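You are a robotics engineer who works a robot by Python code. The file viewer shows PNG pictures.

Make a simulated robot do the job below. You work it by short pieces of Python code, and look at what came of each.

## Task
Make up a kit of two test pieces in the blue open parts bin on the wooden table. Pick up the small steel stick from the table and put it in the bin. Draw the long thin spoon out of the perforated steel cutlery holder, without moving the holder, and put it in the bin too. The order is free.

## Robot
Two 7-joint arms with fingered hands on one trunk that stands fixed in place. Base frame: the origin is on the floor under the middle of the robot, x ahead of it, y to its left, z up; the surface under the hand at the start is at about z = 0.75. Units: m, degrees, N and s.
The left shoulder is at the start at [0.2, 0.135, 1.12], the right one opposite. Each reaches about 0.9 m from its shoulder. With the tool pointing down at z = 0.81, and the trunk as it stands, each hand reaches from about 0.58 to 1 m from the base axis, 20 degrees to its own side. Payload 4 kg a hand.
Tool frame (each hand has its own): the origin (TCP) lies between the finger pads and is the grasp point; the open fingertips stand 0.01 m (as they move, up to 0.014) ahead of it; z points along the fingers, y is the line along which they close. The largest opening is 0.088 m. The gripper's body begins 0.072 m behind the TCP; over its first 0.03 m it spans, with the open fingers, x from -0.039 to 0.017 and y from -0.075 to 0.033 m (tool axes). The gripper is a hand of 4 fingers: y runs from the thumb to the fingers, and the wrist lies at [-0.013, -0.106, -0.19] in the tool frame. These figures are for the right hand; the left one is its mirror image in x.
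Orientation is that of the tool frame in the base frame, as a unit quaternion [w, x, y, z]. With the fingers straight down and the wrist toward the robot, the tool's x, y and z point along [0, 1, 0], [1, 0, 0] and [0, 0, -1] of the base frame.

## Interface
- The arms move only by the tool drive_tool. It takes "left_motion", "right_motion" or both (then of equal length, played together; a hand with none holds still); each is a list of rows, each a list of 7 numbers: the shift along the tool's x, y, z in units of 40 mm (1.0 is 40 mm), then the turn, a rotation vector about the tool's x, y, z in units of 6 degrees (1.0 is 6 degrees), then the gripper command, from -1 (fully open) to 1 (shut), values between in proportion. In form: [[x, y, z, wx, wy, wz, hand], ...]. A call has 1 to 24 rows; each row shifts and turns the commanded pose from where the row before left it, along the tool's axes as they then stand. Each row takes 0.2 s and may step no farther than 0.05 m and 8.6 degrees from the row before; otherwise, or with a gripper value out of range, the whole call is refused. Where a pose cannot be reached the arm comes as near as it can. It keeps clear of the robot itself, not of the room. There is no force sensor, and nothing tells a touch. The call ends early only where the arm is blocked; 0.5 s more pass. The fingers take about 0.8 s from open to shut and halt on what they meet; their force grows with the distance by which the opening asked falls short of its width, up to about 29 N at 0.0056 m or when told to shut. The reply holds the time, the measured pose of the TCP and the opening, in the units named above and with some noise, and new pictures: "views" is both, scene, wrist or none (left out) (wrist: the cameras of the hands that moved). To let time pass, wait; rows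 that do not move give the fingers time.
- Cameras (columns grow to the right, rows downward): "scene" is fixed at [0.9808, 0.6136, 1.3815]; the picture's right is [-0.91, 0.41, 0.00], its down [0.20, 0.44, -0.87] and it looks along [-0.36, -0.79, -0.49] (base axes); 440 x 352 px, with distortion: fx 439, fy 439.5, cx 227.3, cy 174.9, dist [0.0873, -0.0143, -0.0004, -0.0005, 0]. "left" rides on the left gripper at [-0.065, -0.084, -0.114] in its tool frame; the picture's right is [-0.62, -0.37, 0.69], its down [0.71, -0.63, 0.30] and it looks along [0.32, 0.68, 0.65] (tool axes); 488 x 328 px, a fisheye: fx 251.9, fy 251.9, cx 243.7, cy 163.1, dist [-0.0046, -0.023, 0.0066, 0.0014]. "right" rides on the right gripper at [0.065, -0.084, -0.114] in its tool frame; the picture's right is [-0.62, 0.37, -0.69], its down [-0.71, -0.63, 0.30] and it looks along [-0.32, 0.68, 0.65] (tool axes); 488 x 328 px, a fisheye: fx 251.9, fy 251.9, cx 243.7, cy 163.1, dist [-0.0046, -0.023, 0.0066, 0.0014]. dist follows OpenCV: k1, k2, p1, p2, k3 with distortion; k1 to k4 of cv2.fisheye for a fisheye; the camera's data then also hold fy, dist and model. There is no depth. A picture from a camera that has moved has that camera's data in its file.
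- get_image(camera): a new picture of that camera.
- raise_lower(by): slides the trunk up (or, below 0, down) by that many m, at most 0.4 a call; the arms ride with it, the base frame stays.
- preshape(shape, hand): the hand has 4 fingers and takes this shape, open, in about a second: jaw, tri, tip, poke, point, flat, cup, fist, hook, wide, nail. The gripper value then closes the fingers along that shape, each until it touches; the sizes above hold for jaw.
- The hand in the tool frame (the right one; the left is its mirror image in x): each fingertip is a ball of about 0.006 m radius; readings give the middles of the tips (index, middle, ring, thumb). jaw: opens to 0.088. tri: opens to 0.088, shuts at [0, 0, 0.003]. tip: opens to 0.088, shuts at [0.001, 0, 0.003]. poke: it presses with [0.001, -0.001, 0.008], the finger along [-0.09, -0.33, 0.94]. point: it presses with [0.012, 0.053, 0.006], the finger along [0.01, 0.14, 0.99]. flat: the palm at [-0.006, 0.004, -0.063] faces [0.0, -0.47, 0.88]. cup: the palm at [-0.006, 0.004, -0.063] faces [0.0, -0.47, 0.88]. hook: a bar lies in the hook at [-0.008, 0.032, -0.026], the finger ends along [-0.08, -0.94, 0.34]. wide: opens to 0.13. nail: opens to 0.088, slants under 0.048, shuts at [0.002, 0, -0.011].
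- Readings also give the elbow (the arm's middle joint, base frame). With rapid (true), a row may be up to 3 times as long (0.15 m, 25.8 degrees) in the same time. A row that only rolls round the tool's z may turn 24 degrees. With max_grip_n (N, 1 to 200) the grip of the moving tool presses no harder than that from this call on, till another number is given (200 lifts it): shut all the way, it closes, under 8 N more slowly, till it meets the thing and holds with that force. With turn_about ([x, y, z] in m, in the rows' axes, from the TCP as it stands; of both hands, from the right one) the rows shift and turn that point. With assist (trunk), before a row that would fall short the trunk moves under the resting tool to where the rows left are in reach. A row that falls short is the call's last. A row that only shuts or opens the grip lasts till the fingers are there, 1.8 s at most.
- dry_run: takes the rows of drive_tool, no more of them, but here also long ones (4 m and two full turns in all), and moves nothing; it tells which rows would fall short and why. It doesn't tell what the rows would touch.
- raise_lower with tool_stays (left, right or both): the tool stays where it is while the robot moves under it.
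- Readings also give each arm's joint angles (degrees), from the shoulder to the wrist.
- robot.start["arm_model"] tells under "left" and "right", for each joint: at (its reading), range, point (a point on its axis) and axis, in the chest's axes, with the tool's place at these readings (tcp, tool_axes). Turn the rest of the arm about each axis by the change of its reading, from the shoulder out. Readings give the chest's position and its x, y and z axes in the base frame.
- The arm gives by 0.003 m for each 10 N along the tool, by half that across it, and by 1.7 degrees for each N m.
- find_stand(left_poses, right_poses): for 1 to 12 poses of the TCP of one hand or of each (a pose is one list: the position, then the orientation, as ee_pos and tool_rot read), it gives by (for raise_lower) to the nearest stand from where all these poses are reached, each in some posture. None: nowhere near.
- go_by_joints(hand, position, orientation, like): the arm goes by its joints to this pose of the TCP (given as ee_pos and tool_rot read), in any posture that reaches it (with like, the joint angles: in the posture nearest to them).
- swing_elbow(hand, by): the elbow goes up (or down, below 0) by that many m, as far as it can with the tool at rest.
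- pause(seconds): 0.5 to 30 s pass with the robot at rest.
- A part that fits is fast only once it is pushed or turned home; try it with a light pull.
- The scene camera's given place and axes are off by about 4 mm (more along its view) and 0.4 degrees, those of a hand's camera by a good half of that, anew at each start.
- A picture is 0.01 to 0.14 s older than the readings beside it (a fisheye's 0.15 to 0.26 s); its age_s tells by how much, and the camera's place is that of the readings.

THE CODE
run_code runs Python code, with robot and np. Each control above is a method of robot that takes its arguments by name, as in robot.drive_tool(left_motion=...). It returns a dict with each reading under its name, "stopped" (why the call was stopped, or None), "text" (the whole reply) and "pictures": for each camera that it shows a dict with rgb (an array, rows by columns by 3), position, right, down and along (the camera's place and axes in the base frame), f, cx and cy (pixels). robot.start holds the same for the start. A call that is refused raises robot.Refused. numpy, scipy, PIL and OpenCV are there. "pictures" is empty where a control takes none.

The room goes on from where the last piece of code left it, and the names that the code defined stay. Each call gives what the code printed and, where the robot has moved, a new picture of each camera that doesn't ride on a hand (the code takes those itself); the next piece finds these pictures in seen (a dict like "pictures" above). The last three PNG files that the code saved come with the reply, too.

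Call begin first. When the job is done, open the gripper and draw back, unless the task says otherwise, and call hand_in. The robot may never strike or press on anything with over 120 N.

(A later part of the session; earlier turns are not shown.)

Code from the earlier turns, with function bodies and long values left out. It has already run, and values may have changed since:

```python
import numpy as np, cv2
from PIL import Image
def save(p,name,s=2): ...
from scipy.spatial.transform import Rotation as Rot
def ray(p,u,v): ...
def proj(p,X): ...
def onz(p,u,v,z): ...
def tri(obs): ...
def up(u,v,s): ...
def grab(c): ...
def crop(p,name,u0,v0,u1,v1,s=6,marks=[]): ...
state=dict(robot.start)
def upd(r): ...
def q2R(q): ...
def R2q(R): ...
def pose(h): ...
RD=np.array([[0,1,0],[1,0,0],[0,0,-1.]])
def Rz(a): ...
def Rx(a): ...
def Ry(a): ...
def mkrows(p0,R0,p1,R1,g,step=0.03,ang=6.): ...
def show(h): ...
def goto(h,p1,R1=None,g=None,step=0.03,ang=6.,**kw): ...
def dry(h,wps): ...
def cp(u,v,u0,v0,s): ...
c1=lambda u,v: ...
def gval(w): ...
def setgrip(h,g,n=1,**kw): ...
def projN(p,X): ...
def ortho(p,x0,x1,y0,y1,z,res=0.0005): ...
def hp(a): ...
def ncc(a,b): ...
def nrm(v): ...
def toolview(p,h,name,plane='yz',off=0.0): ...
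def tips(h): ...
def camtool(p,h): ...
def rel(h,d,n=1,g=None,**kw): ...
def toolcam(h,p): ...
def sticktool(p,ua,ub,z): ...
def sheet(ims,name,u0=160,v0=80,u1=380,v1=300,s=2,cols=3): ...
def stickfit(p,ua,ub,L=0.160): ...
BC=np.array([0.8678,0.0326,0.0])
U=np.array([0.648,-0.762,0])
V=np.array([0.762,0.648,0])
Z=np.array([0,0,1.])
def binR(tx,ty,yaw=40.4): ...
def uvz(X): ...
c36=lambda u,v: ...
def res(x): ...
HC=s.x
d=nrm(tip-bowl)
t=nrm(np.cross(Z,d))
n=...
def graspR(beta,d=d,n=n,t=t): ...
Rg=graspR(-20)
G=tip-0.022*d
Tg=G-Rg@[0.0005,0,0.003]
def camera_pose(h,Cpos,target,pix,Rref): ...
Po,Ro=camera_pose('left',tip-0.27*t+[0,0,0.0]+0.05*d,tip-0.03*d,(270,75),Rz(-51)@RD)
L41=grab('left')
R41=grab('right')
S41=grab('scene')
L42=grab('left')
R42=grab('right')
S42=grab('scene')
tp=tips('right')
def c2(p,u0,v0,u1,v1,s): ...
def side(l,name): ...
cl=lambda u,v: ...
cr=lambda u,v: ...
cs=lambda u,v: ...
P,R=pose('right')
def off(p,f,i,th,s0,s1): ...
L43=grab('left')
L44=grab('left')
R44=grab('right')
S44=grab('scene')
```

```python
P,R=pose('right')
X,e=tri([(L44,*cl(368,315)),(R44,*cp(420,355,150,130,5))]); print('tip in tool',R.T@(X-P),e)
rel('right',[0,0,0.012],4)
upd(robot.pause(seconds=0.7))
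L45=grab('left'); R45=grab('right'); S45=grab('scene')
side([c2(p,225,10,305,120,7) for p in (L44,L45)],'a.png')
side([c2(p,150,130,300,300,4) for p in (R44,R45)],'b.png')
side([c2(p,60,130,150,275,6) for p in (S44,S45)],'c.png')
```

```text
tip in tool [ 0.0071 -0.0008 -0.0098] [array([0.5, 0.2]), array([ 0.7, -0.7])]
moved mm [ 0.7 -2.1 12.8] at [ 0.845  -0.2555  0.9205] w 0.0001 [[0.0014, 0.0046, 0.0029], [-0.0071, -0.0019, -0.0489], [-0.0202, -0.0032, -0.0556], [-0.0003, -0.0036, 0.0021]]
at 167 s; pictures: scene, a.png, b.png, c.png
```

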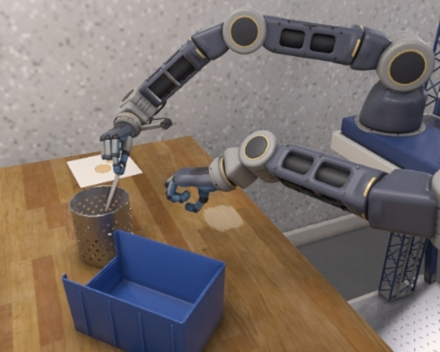

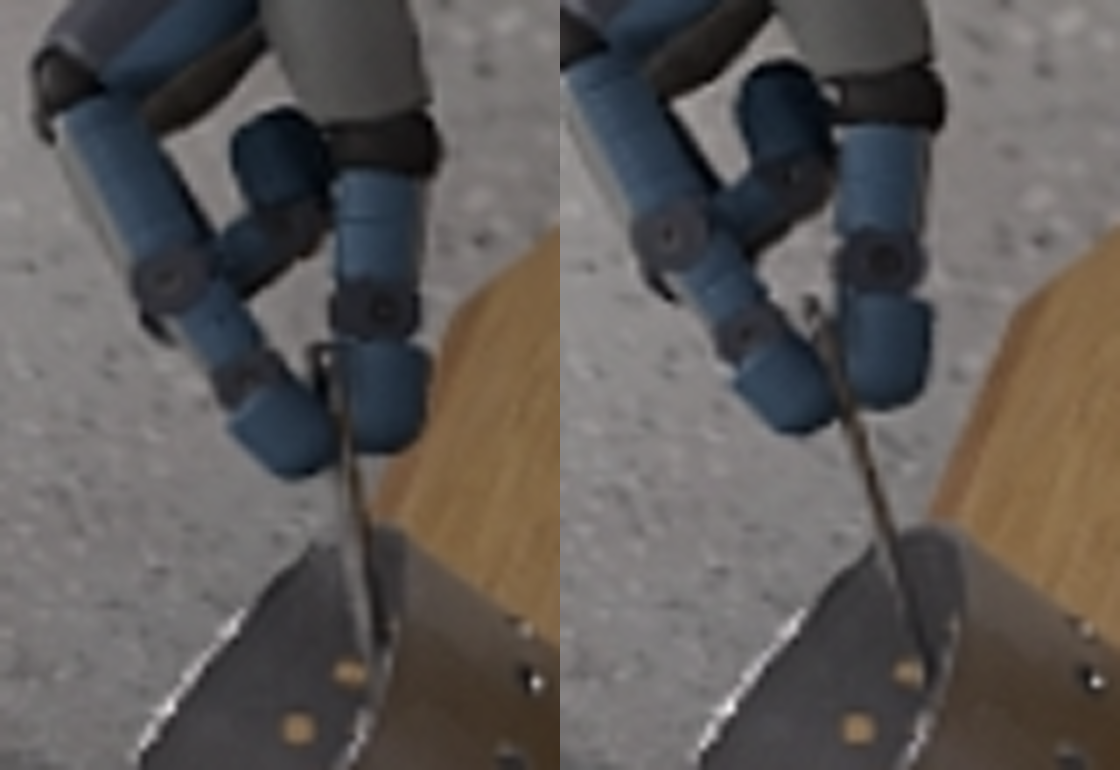

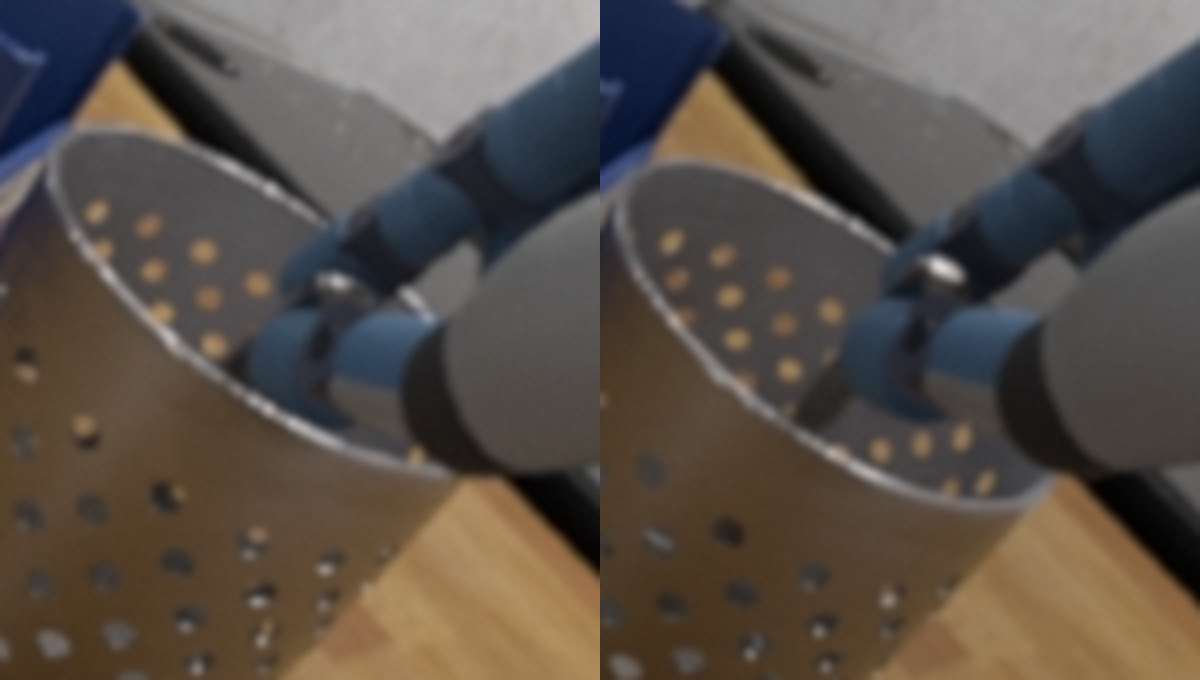

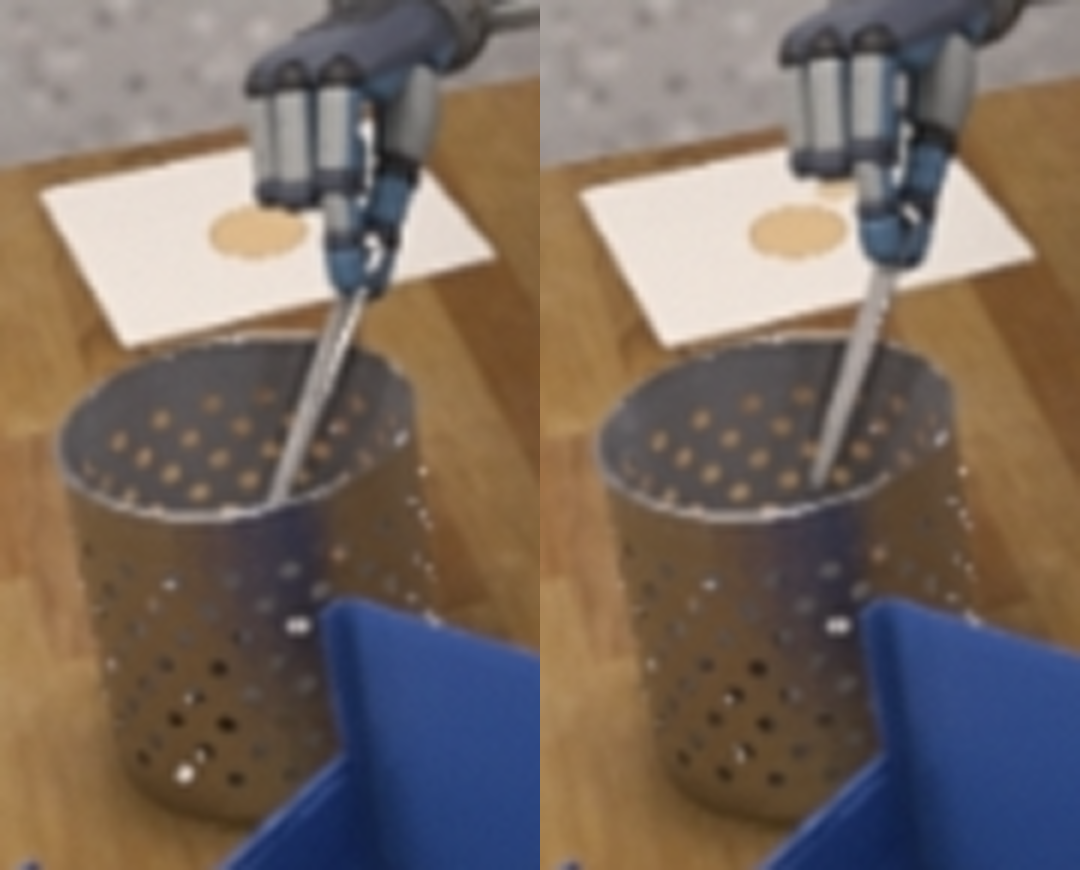

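```python
er=nrm([d[0],d[1],0]); HCc=np.array([HC[0],HC[1],0])
th0=np.degrees(np.arccos(d[2]))
ax=nrm(np.cross(d,Z))
def spR(th,yaw=0): return Rz(yaw)@Rot.from_rotvec(ax*np.radians(th0-th)).as_matrix()@Rg
W=[(HCc+0.060*er+0.94*Z,spR(24)),(HCc+0.045*er+0.965*Z,spR(10,-5)),(HCc+0.026*er+1.01*Z,spR(3,-20)),(HCc+0.022*er+1.115*Z,spR(0,-28))]
dry('right',W)
goto('right',*W[0],step=0.005,ang=3)
upd(robot.pause(seconds=0.5)); L46=grab('left'); R46=grab('right'); S46=grab('scene')
goto('right',*W[1],step=0.005,ang=3); print(state['right_fingertips'])
upd(robot.pause(seconds=0.5)); L47=grab('left'); R47=grab('right'); S47=grab('scene')
side([c2(p,205,0,305,130,6) for p in (L46,L47)],'a.png')
side([c2(p,100,130,300,328,3) for p in (R46,R47)],'b.png')
side([c2(p,60,110,150,275,6) for p in (S46,S47)],'c.png')
```

```text
4 every row is in reach
right fingertips at the last pose, as now bent (base frame): [[0.885, -0.216, 1.113], [0.883, -0.242, 1.159], [0.885, -0.258, 1.161], [0.877, -0.219, 1.114]]
err mm [0.4 0.7 2.7] deg [0.  0.3 0.1]
err mm [-0.   1.  -2.5] deg [0.4 0.3 0.3]
[[0.0014, 0.0046, 0.0029], [-0.0071, -0.0019, -0.0489], [-0.0202, -0.0032, -0.0556], [0.0011, -0.0048, 0.002]]
at 171 s; pictures: scene, a.png, b.png, c.png
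```

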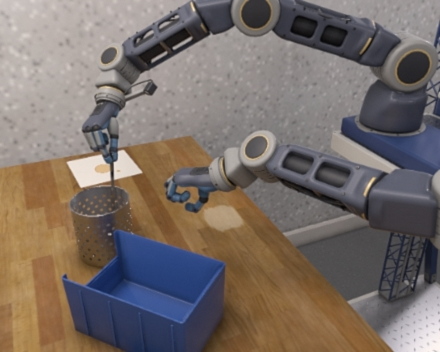

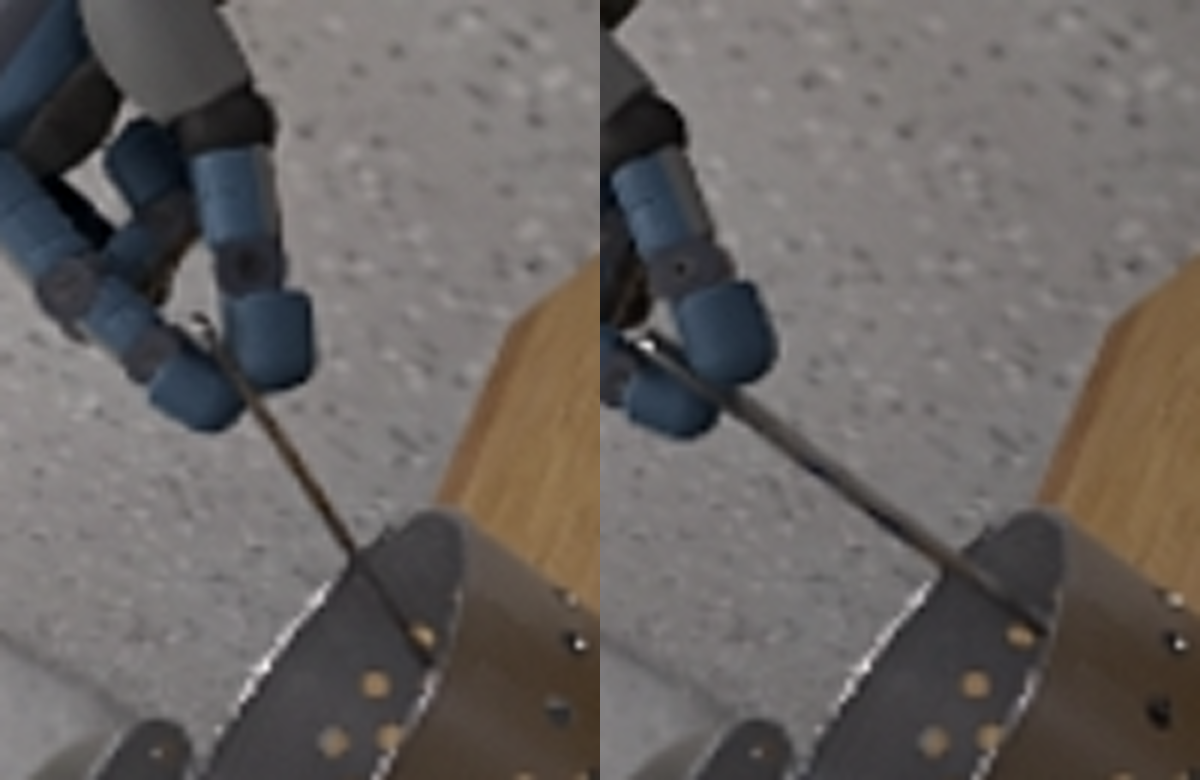

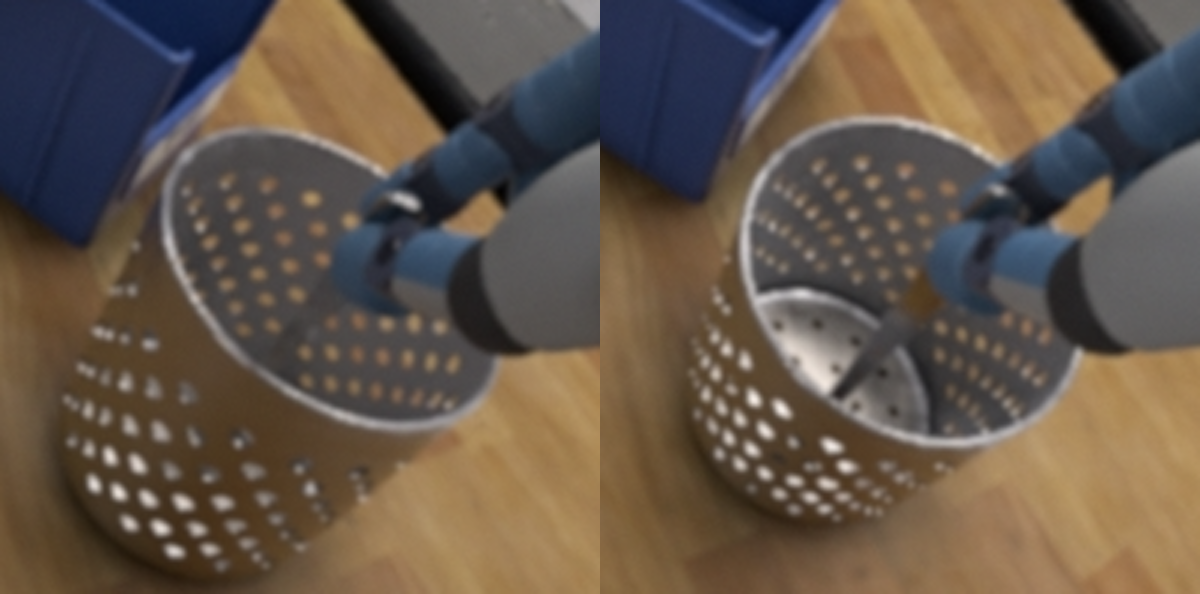

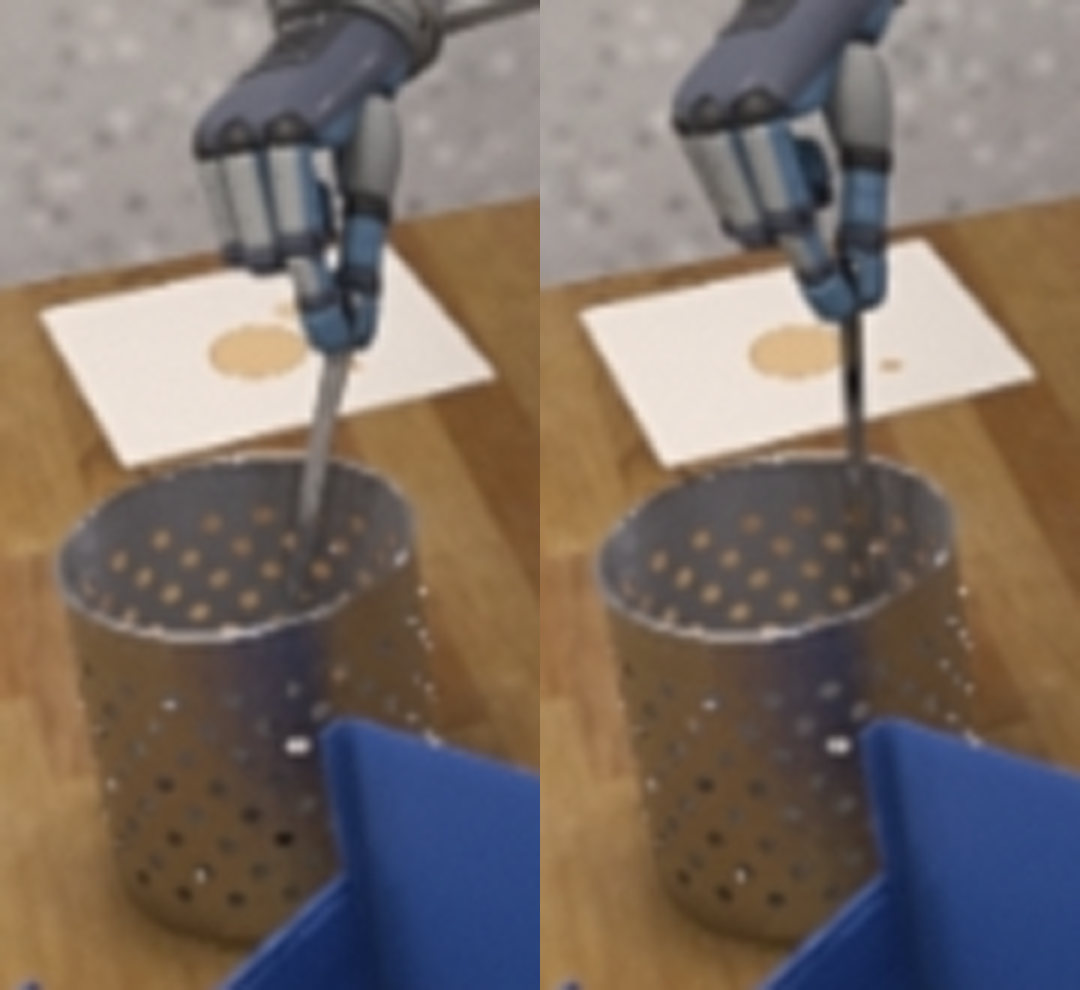

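```python
goto('right',HCc+0.02*er+0.985*Z,spR(3,-12),step=0.005,ang=2); print(state['right_fingertips'])
upd(robot.pause(seconds=0.5)); L48=grab('left'); R48=grab('right'); S48=grab('scene')
goto('right',HCc+0.015*er+1.04*Z,spR(0,-24),step=0.007,ang=2); print(state['right_fingertips'])
upd(robot.pause(seconds=0.5)); L49=grab('left'); R49=grab('right'); S49=grab('scene'); show('right')
side([c2(p,130,0,330,200,3) for p in (L48,L49)],'a.png')
side([c2(p,100,130,300,328,3) for p in (R48,R49)],'b.png')
side([c2(p,55,80,150,275,5) for p in (S48,S49)],'c.png')
```

```text
err mm [ 0.9 -0.3  0.9] deg [-0.3 -0.4 -0.2]
[[0.0014, 0.0046, 0.0029], [-0.0071, -0.0019, -0.0489], [-0.0202, -0.0032, -0.0556], [0.0011, -0.0048, 0.002]]
err mm [ 0.1  0.3 -1.9] deg [0.2 0.2 0.1]
[[0.0018, 0.0053, 0.003], [-0.0071, -0.0019, -0.0489], [-0.0202, -0.0032, -0.0556], [-0.0014, -0.0047, 0.0013]]
right p [ 0.8849 -0.2158  1.0384] x [-0.246  0.906  0.346] y [ 0.965  0.262 -0.002] z [-0.092  0.333 -0.938] w 0.0001 j [10.2, 55.7, -15.2, 56.3, 58.2, 57.2, -53.0] elb [0.5139, -0.1993, 1.2935] chest [0.2025, -0.0002, 1.1186]
at 176 s; pictures: scene, a.png, b.png, c.png
```

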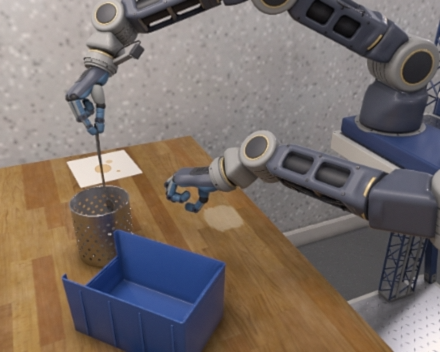

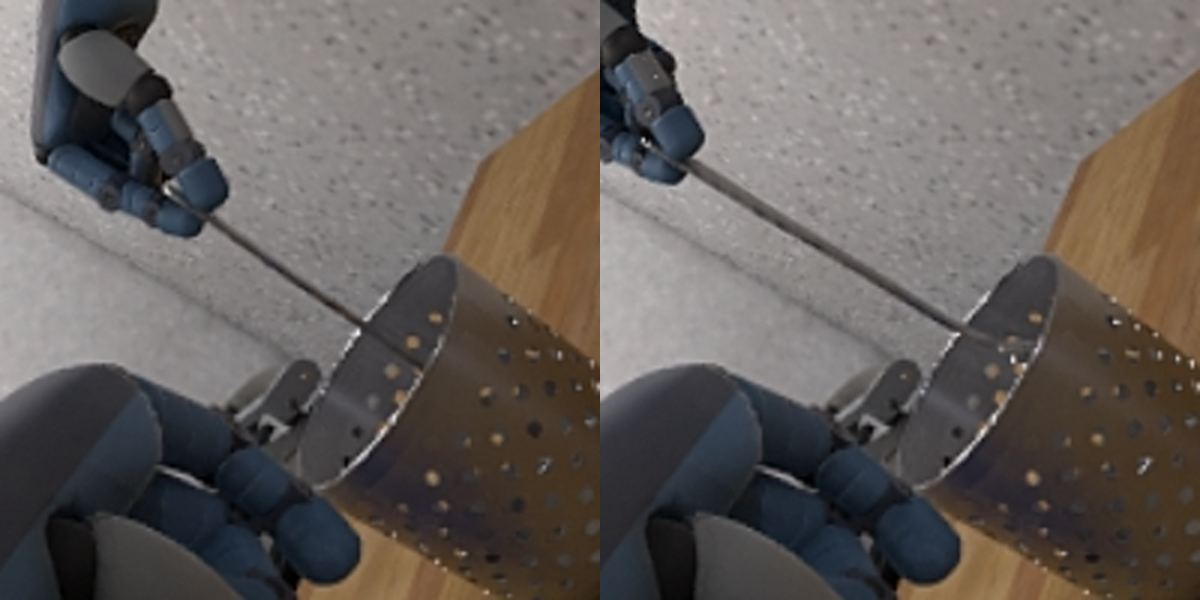

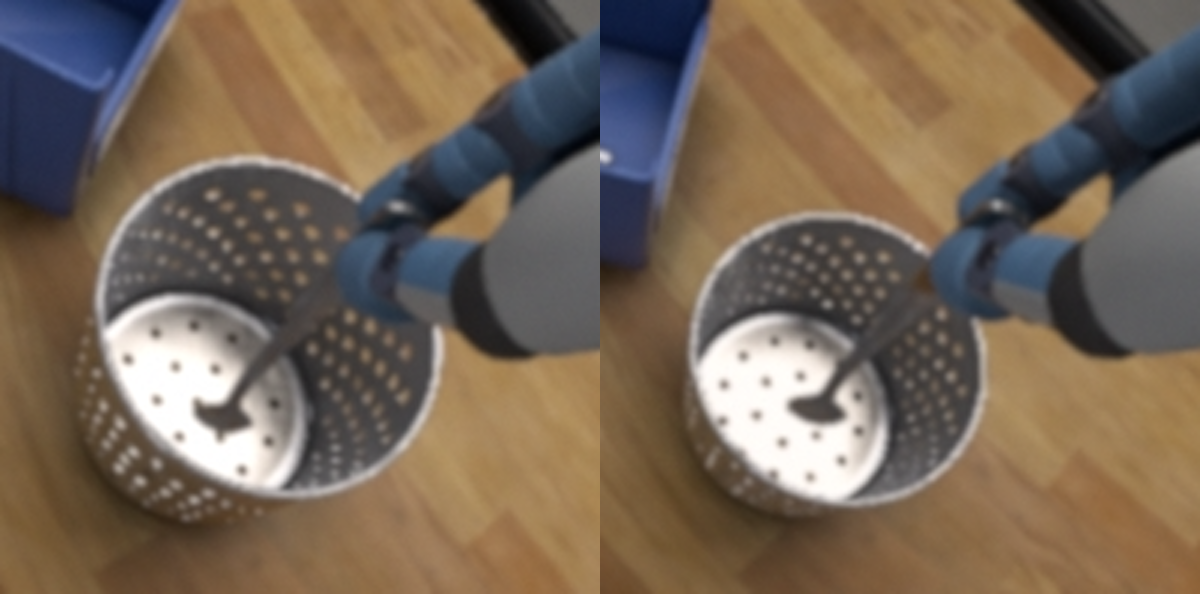

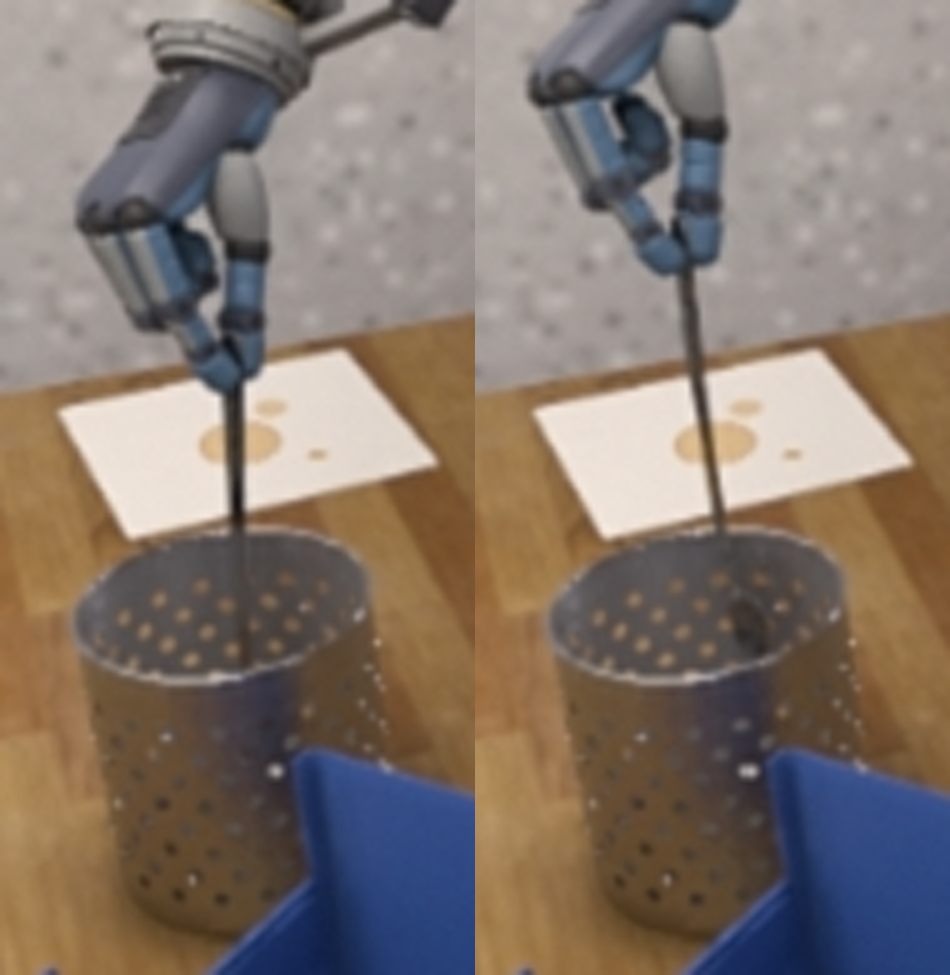

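```python
goto('right',HCc+0.015*er+1.105*Z,spR(0,-24),step=0.008,ang=2); print(state['right_fingertips'])
upd(robot.pause(seconds=1.0)); L50=grab('left'); R50=grab('right'); S50=grab('scene'); show('right')
side([c2(L50,60,0,300,150,4)],'a.png')
side([c2(R50,140,160,280,300,6)],'b.png')
side([c2(S50,60,70,140,215,7)],'c.png')
```

```text
err mm [-0.3  1.   1.8] deg [-0.2  0.3  0. ]
[[0.0018, 0.0053, 0.003], [-0.0071, -0.0019, -0.0489], [-0.0202, -0.0032, -0.0556], [0.0016, -0.005, 0.0029]]
right p [ 0.8844 -0.2151  1.1066] x [-0.244  0.908  0.341] y [ 0.965  0.261 -0.005] z [-0.094  0.328 -0.94 ] w 0.0001 j [9.1, 53.2, -19.3, 49.6, 56.2, 64.5, -45.5] elb [0.5062, -0.1964, 1.3083] chest [0.2025, -0.0002, 1.1191]
at 179 s; pictures: scene, a.png, b.png, c.png
```

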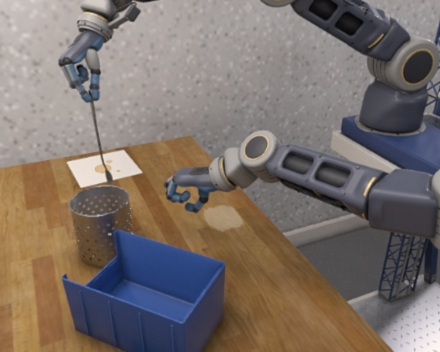

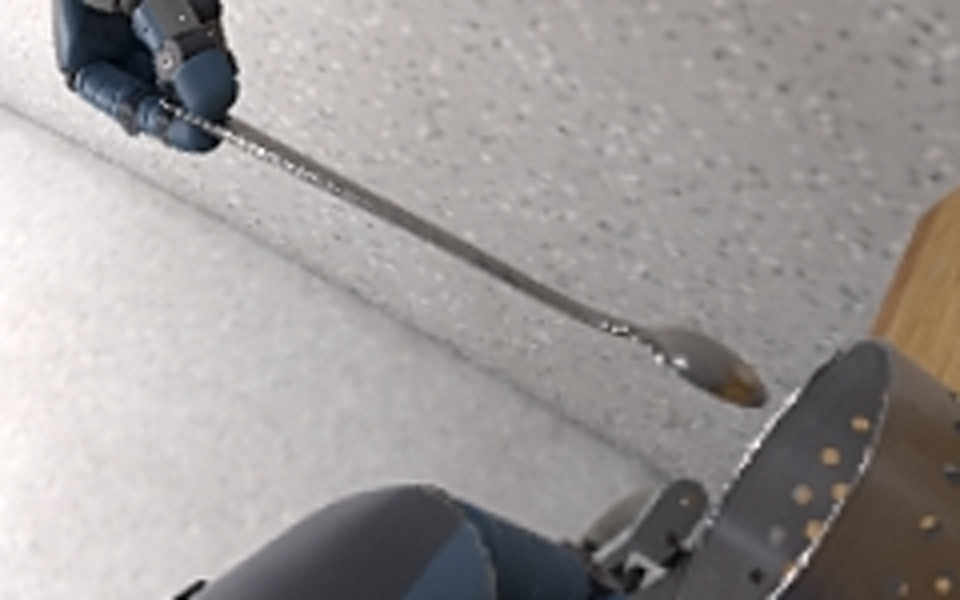

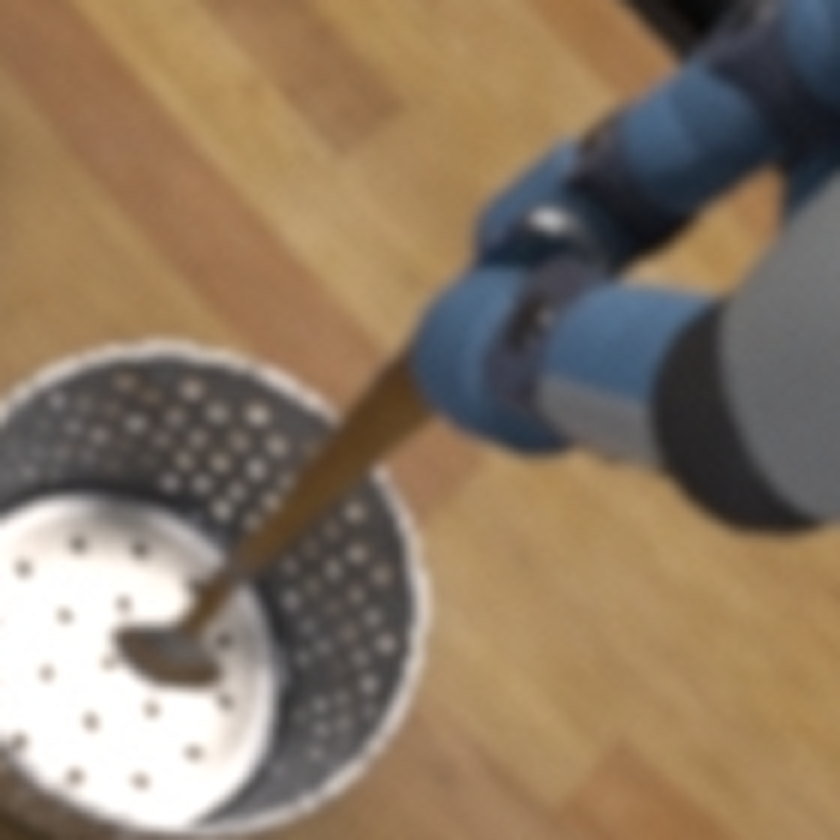

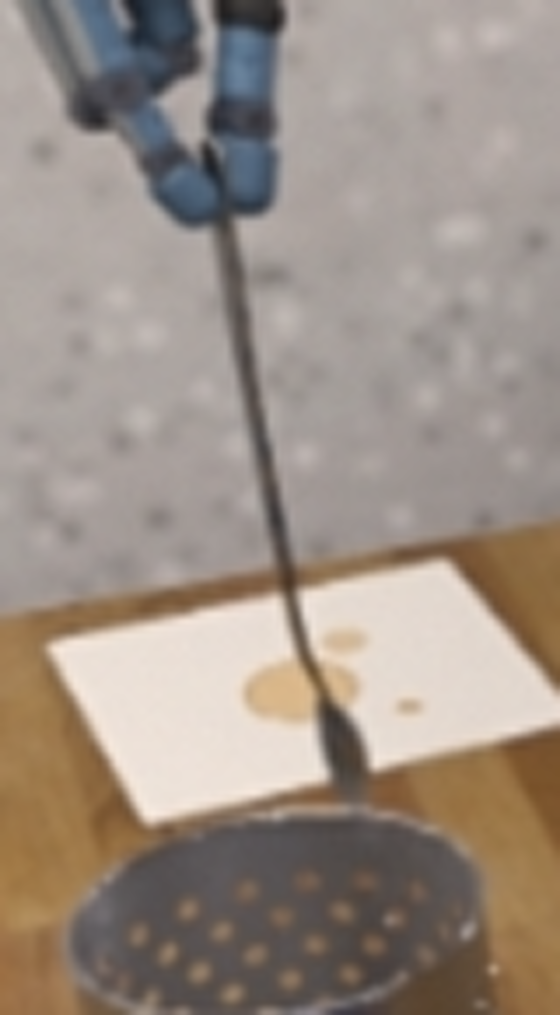

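```python
P,R=pose('right')
bt,e=tri([(L50,*cp(763,403,60,0,4)),(S50,*cp(354,806,60,70,7))]); print('bowl',bt,R.T@(bt-P),e)
ht,e=tri([(L50,*cp(167,105,60,0,4)),(S50,*cp(208,145,60,70,7)),(R50,*cp(548,222,140,160,6))]); print('handle',ht,R.T@(ht-P),e,np.linalg.norm(ht-bt))
print('holder now', proj(S50,[HC[0],HC[1],HC[2]]))
Lb=np.linalg.norm(bt-(P+R@[0.001,0,0.003])); print(Lb)
# path in the bin: bowl tip near the front, pinch swings down toward the rear
def RB(tau,lean,yaw): return Rz(yaw)@RD@Rx(tau)@Ry(lean)
for lean in (20,-20):
    Rr=RB(0,lean,28); print(lean,'z in uvz',Rr[:,2]@U,Rr[:,2]@V,Rr[2,2])
print(R.T@Z, spR(0,-24)[:,2]@U)
```

```text
bowl [ 0.8727 -0.217   0.9094] [-0.0661 -0.0108  0.1859] [array([-0.8, -1.4]), array([0.1, 0.9])]
handle [ 0.8846 -0.2116  1.1165] [ 0.0065  0.001  -0.0082] [array([-0.8, -1.3]), array([0. , 1.3]), array([ 1.4, -0.7])] 0.20752987895683725
holder now [100.9656 198.4484]
0.19507722300826208
20 z in uvz -0.33416176485310095 0.07333346557580121 -0.9396926207859083
-20 z in uvz 0.33416176485310095 -0.07333346557580121 -0.9396926207859083
[ 0.3407 -0.0054 -0.9402] -0.3094350508781658
at 179 s; pictures: none, as the robot has not moved
```

```python
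Pl,Rl=camera_pose('left',np.array([0.66,0.33,1.10]),BC+0.84*Z,(330,130),Rz(-60)@RD); print(Pl,Rl)
dry('left',[([0.70,-0.01,0.96],Ro),(Pl,Rl)])
goto('left',[0.70,-0.01,0.96],Ro,step=0.02); goto('left',Pl,Rl,step=0.025); show('left')
upd(robot.pause(seconds=0.5)); L51=grab('left'); R51=grab('right'); print(state['right_fingertips'])
save(L51,'a.png',2); side([c2(p,140,160,280,300,4) for p in (R50,R51)],'b.png')
Pover=BC+0.03*U-0.025*V+1.105*Z
dry('right',[(Pover,RB(0,10,25)),(BC+0.0*U-0.025*V+0.95*Z,RB(0,0,25)),(BC-0.06*U-0.01*V+0.87*Z,RB(12,0,25)),(BC-0.085*U+0.78*Z,RB(20,8,25))])
```

```text
[0.78   0.2708 1.0202] [[ 0.8402  0.5027  0.2034]
 [ 0.5402 -0.8092 -0.2312]
 [ 0.0483  0.3041 -0.9514]]
3 every row is in reach
left fingertips at the last pose, as now bent (base frame): [[0.786, 0.261, 1.034], [0.779, 0.286, 1.057], [0.788, 0.298, 1.063], [0.771, 0.285, 1.025]]
err mm [ 0.  -0.4  0.5] deg [ 0.1 -0.   0. ]
err mm [ 3.1  0.5 -1.4] deg [-0.1  0.3 -0.3]
left p [0.7831 0.2713 1.0188] x [0.843 0.536 0.043] y [ 0.5   -0.811  0.302] z [ 0.197 -0.233 -0.952] w 0.0171 j [45.3, 51.3, 28.3, 79.2, 41.7, 54.1, -112.4] elb [0.4246, 0.3384, 1.3209] chest [0.2032, 0.0004, 1.1198]
[[0.0018, 0.0053, 0.003], [-0.0071, -0.0019, -0.0489], [-0.0202, -0.0032, -0.0556], [0.0016, -0.005, 0.0029]]
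5 every row is in reach
right fingertips at the last pose, as now bent (base frame): [[0.817, 0.101, 0.775], [0.833, 0.091, 0.825], [0.84, 0.077, 0.83], [0.809, 0.096, 0.78]]
at 184 s; pictures: scene, a.png, b.png
```

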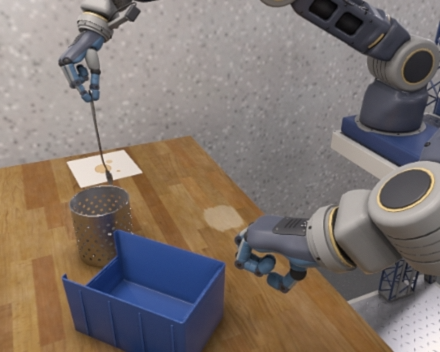

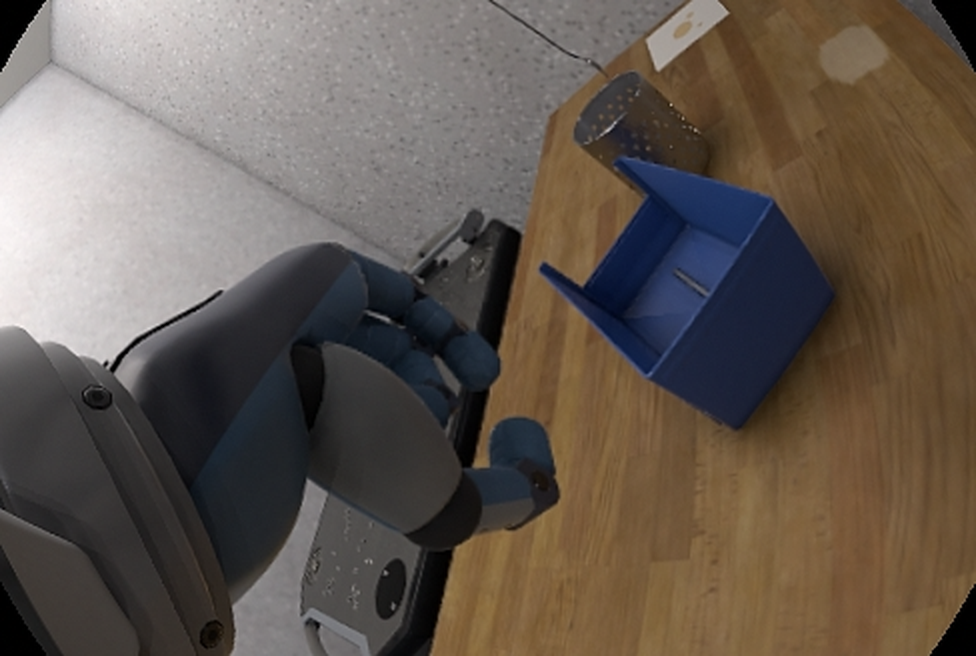

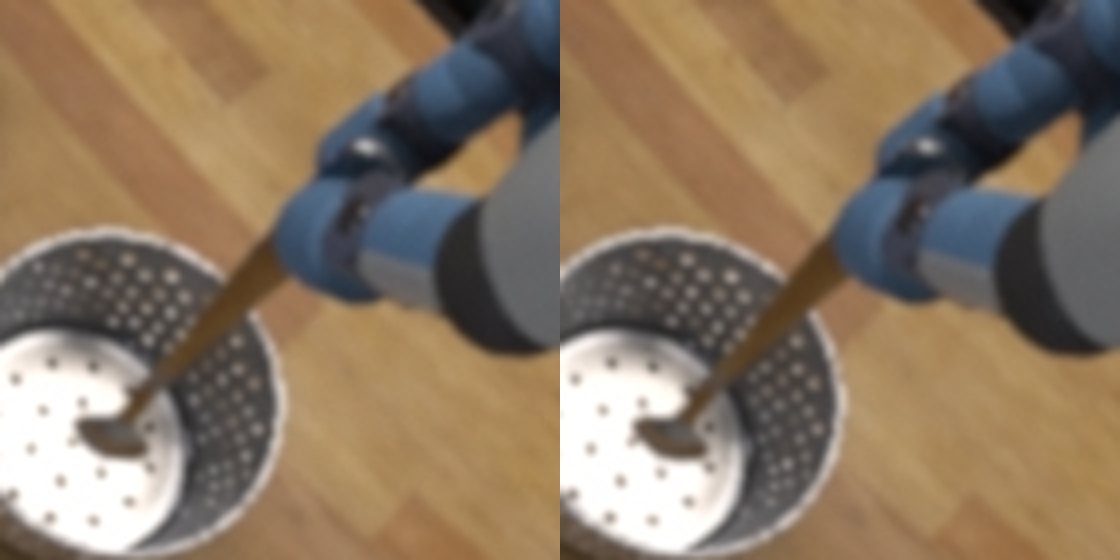

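```python
Rh=RB(0,20,25)
Ph=BC+0.03*U-0.02*V
dry('right',[(Ph+1.108*Z,Rh),(Ph+0.98*Z,Rh)])
goto('right',Ph+1.108*Z,Rh,step=0.01,ang=2); print(state['right_fingertips'])
upd(robot.pause(seconds=0.5)); R52=grab('right'); S52=grab('scene')
side([c2(S52,50,30,250,330,3)],'c.png'); save(R52,'a.png',2)
```

```text
3 every row is in reach
right fingertips at the last pose, as now bent (base frame): [[0.876, 0.001, 0.978], [0.881, -0.026, 1.023], [0.886, -0.04, 1.025], [0.868, -0.004, 0.978]]
err mm [ 0.5 -1.4  0.1] deg [-0.3 -0.2  0. ]
[[0.0005, 0.0052, 0.0025], [-0.0071, -0.0019, -0.0489], [-0.0202, -0.0032, -0.0556], [0.0016, -0.005, 0.0029]]
at 190 s; pictures: scene, c.png, a.png
```

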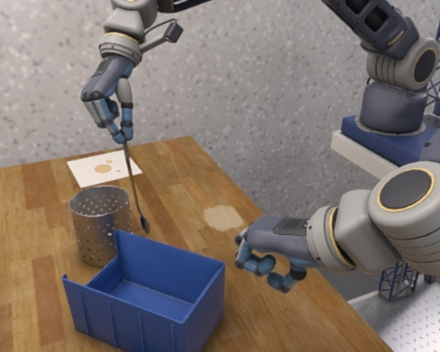

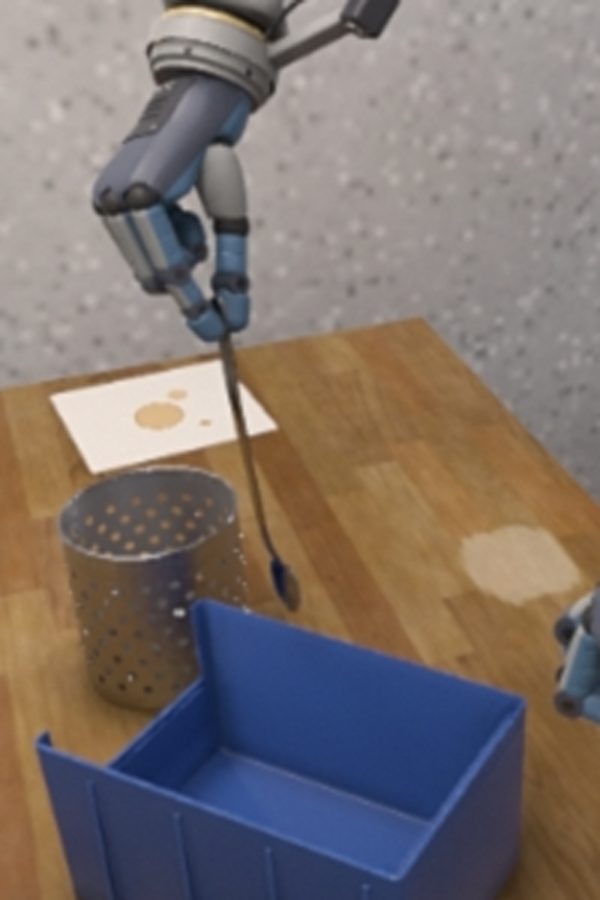

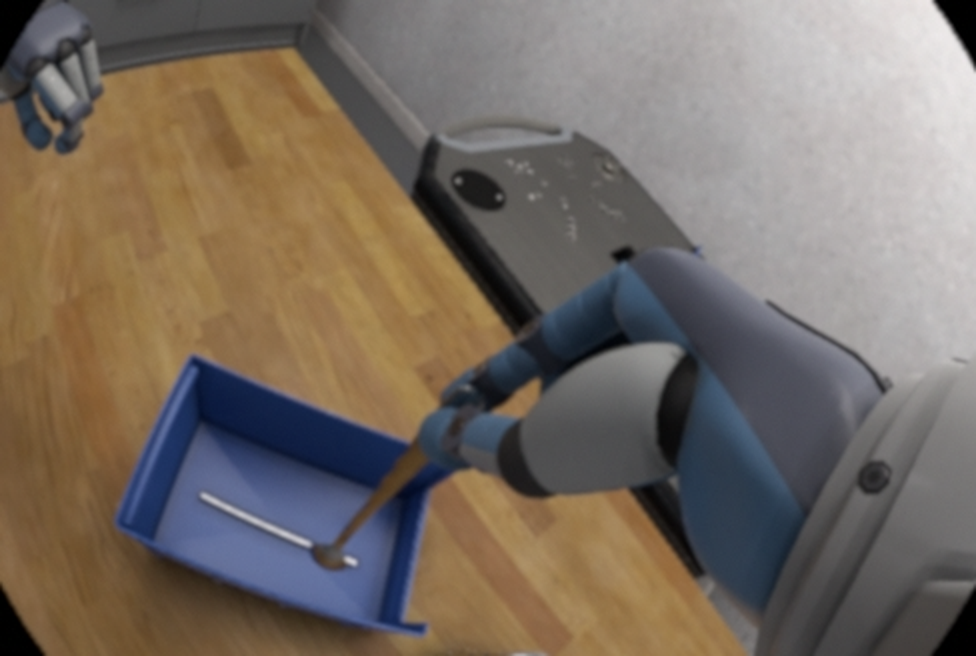

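```python
goto('right',Ph+0.972*Z,Rh,step=0.01); print(state['right_fingertips'])
goto('right',BC+0.005*U-0.018*V+0.965*Z,RB(0,2,25),step=0.005,ang=2.5); print(state['right_fingertips'])
upd(robot.pause(seconds=0.7)); R53=grab('right'); S53=grab('scene'); L53=grab('left')
side([c2(S53,50,130,250,340,4)],'c.png'); side([c2(R53,60,130,300,328,4)],'a.png'); side([c2(L53,240,40,420,220,5)],'b.png')
```

```text
err mm [-0.6  1.7 -0.2] deg [ 0.1 -0.3  0.1]
[[0.0005, 0.0052, 0.0025], [-0.0071, -0.0019, -0.0489], [-0.0202, -0.0032, -0.0556], [0.0016, -0.005, 0.0029]]
err mm [ 1.6  0.1 -0.7] deg [0.1 0.1 0.2]
[[0.0015, 0.0045, 0.0029], [-0.0071, -0.0019, -0.0489], [-0.0202, -0.0032, -0.0556], [-0.0024, -0.0054, 0.0023]]
at 196 s; pictures: scene, c.png, a.png, b.png
```

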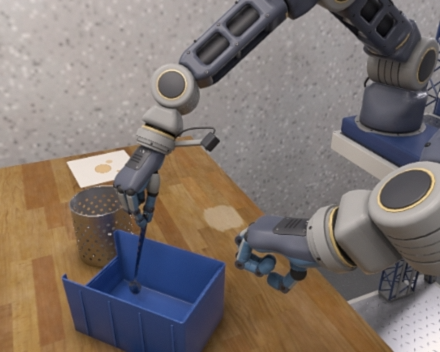

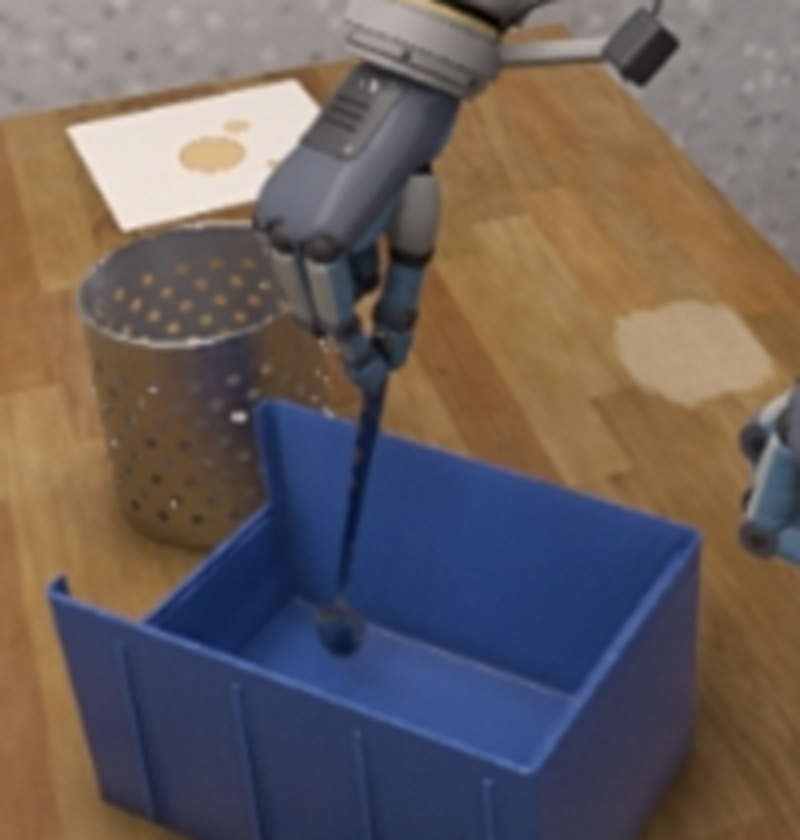

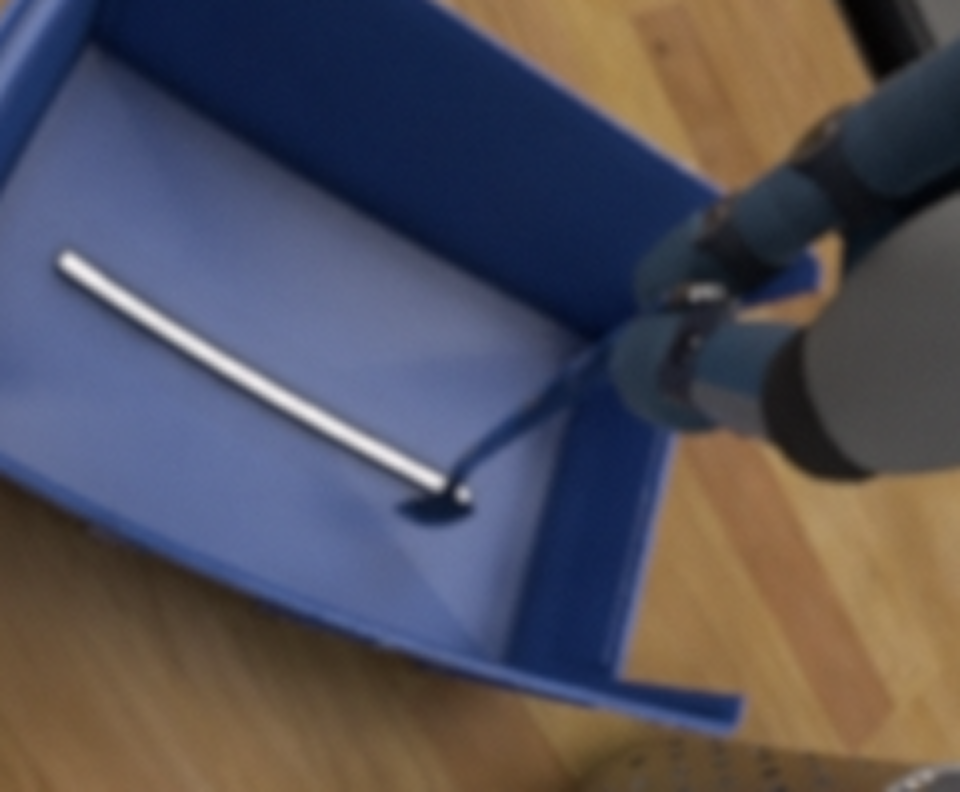

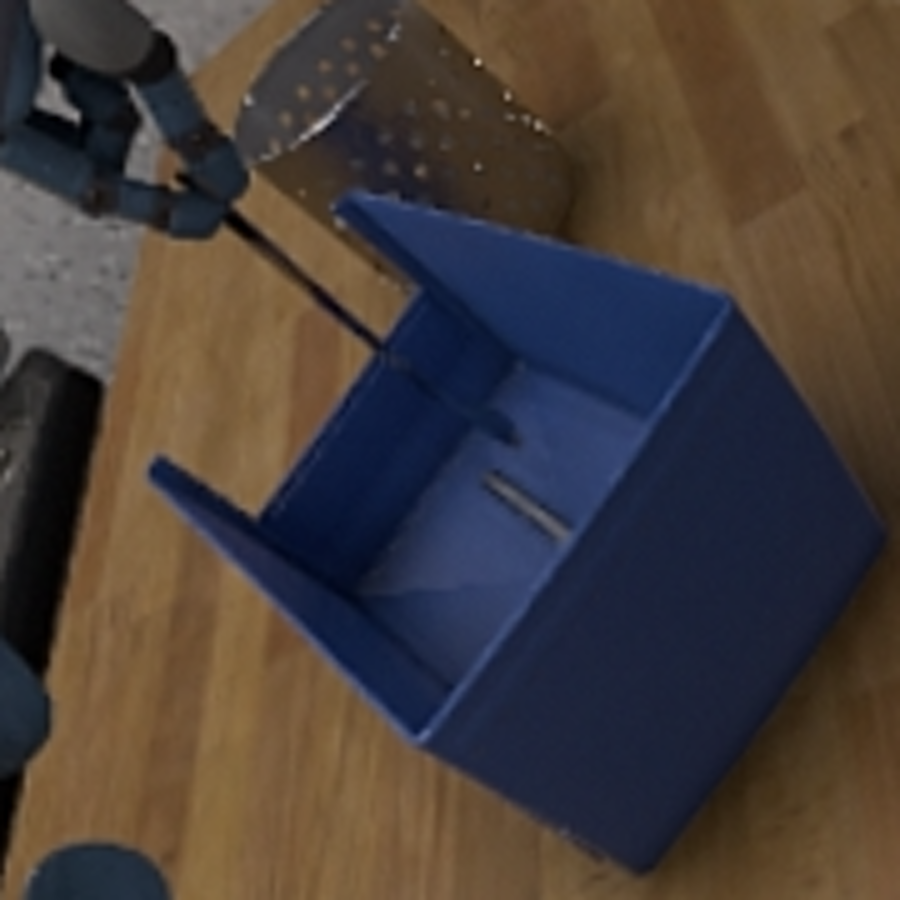

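```python
P,R=pose('right')
bt,e=tri([(S53,*cp(342,655,50,130,4)),(L53,*cp(522,441,240,40,5)),(R53,*cp(430,520,60,130,4))]); print('bowl',uvz(bt),R.T@(bt-P),e,'TCP',uvz(P))
show('right')
```

```text
bowl [ 0.0545 -0.0284  0.7748] [-0.057   0.0016  0.1878] [array([-0.3,  0.8]), array([-1. , -0.6]), array([-1.6,  0.6])] TCP [ 0.0059 -0.0168  0.9646]
right p [0.8588 0.0172 0.9646] x [-0.425  0.904  0.038] y [ 0.905  0.425 -0.   ] z [-0.016  0.034 -0.999] w 0.0001 j [-18.2, 51.2, -15.9, 77.5, 57.5, 26.1, -59.5] elb [0.4911, -0.0506, 1.3169] chest [0.202, 0.0009, 1.1181]
at 196 s; pictures: none, as the robot has not moved
```

```python
FL=0.753
def arc(th,tau,lean,uc=0.086,vc=-0.045,delta=13,dz=0):
    a=np.radians(th); eh=np.cos(np.radians(delta))*U-np.sin(np.radians(delta))*V
    hc=np.hypot(0.018*np.cos(a),0.012*np.sin(a))
    pin=BC+uc*U+vc*V+(FL+hc+0.177*np.cos(a)+dz)*Z-0.177*np.sin(a)*eh
    yaw=40.4-delta+np.degrees(np.arcsin(np.tan(np.radians(tau))/np.tan(a)))
    R=RB(tau,lean,yaw); return pin-R@[0.0005,0,0.003],R
AW=[arc(15,0,2,dz=0.008),arc(15,0,2),arc(22,1,0),arc(30,2,0),arc(38,4,0),arc(46,6,0),arc(54,9,2),arc(61,12,4),arc(68,15,7),arc(74,17,10),arc(80,18,12),arc(85,18,12)]
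for p,R in AW: print(uvz(p))
dry('right',AW)
for w in AW[:4]:
    goto('right',*w,step=0.006,ang=2)
print(state['right_fingertips'])
def look():
    global Rk,Sk,Lk
    upd(robot.pause(seconds=0.5)); Rk=grab('right'); Sk=grab('scene'); Lk=grab('left')
    side([c2(Sk,50,150,270,350,4)],'c.png'); side([c2(Rk,0,60,400,328,3)],'a.png'); side([c2(Lk,240,40,420,220,5)],'b.png')
look()
```

```text
[ 0.042  -0.0348  0.9526]
[ 0.042  -0.0348  0.9446]
[ 0.0219 -0.0301  0.9374]
[ 0.0003 -0.0251  0.926 ]
[-0.0197 -0.0204  0.9115]
[-0.0375 -0.0161  0.8941]
[-0.0529 -0.0124  0.8743]
[-0.0641 -0.0096  0.8554]
[-0.073  -0.0074  0.8351]
[-0.0787 -0.006   0.8171]
[-0.0826 -0.0051  0.7987]
[-0.0846 -0.0047  0.7832]
12 every row is in reach
right fingertips at the last pose, as now bent (base frame): [[0.81, 0.097, 0.779], [0.828, 0.085, 0.828], [0.835, 0.072, 0.832], [0.804, 0.091, 0.783]]
err mm [ 0.2 -2.   0.6] deg [-0.1 -0.1 -0.3]
err mm [-0.6  2.5  2.3] deg [ 0.  -0.1 -0.2]
err mm [1.  2.  3.9] deg [0.4 0.  0.5]
err mm [-2.4 -3.7 -5.3] deg [-0.6  0.4 -0.1]
[[0.0019, 0.0046, 0.0032], [-0.0071, -0.0019, -0.0489], [-0.0202, -0.0032, -0.0556], [-0.0035, -0.0039, 0.002]]
at 202 s; pictures: scene, c.png, a.png, b.png
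```

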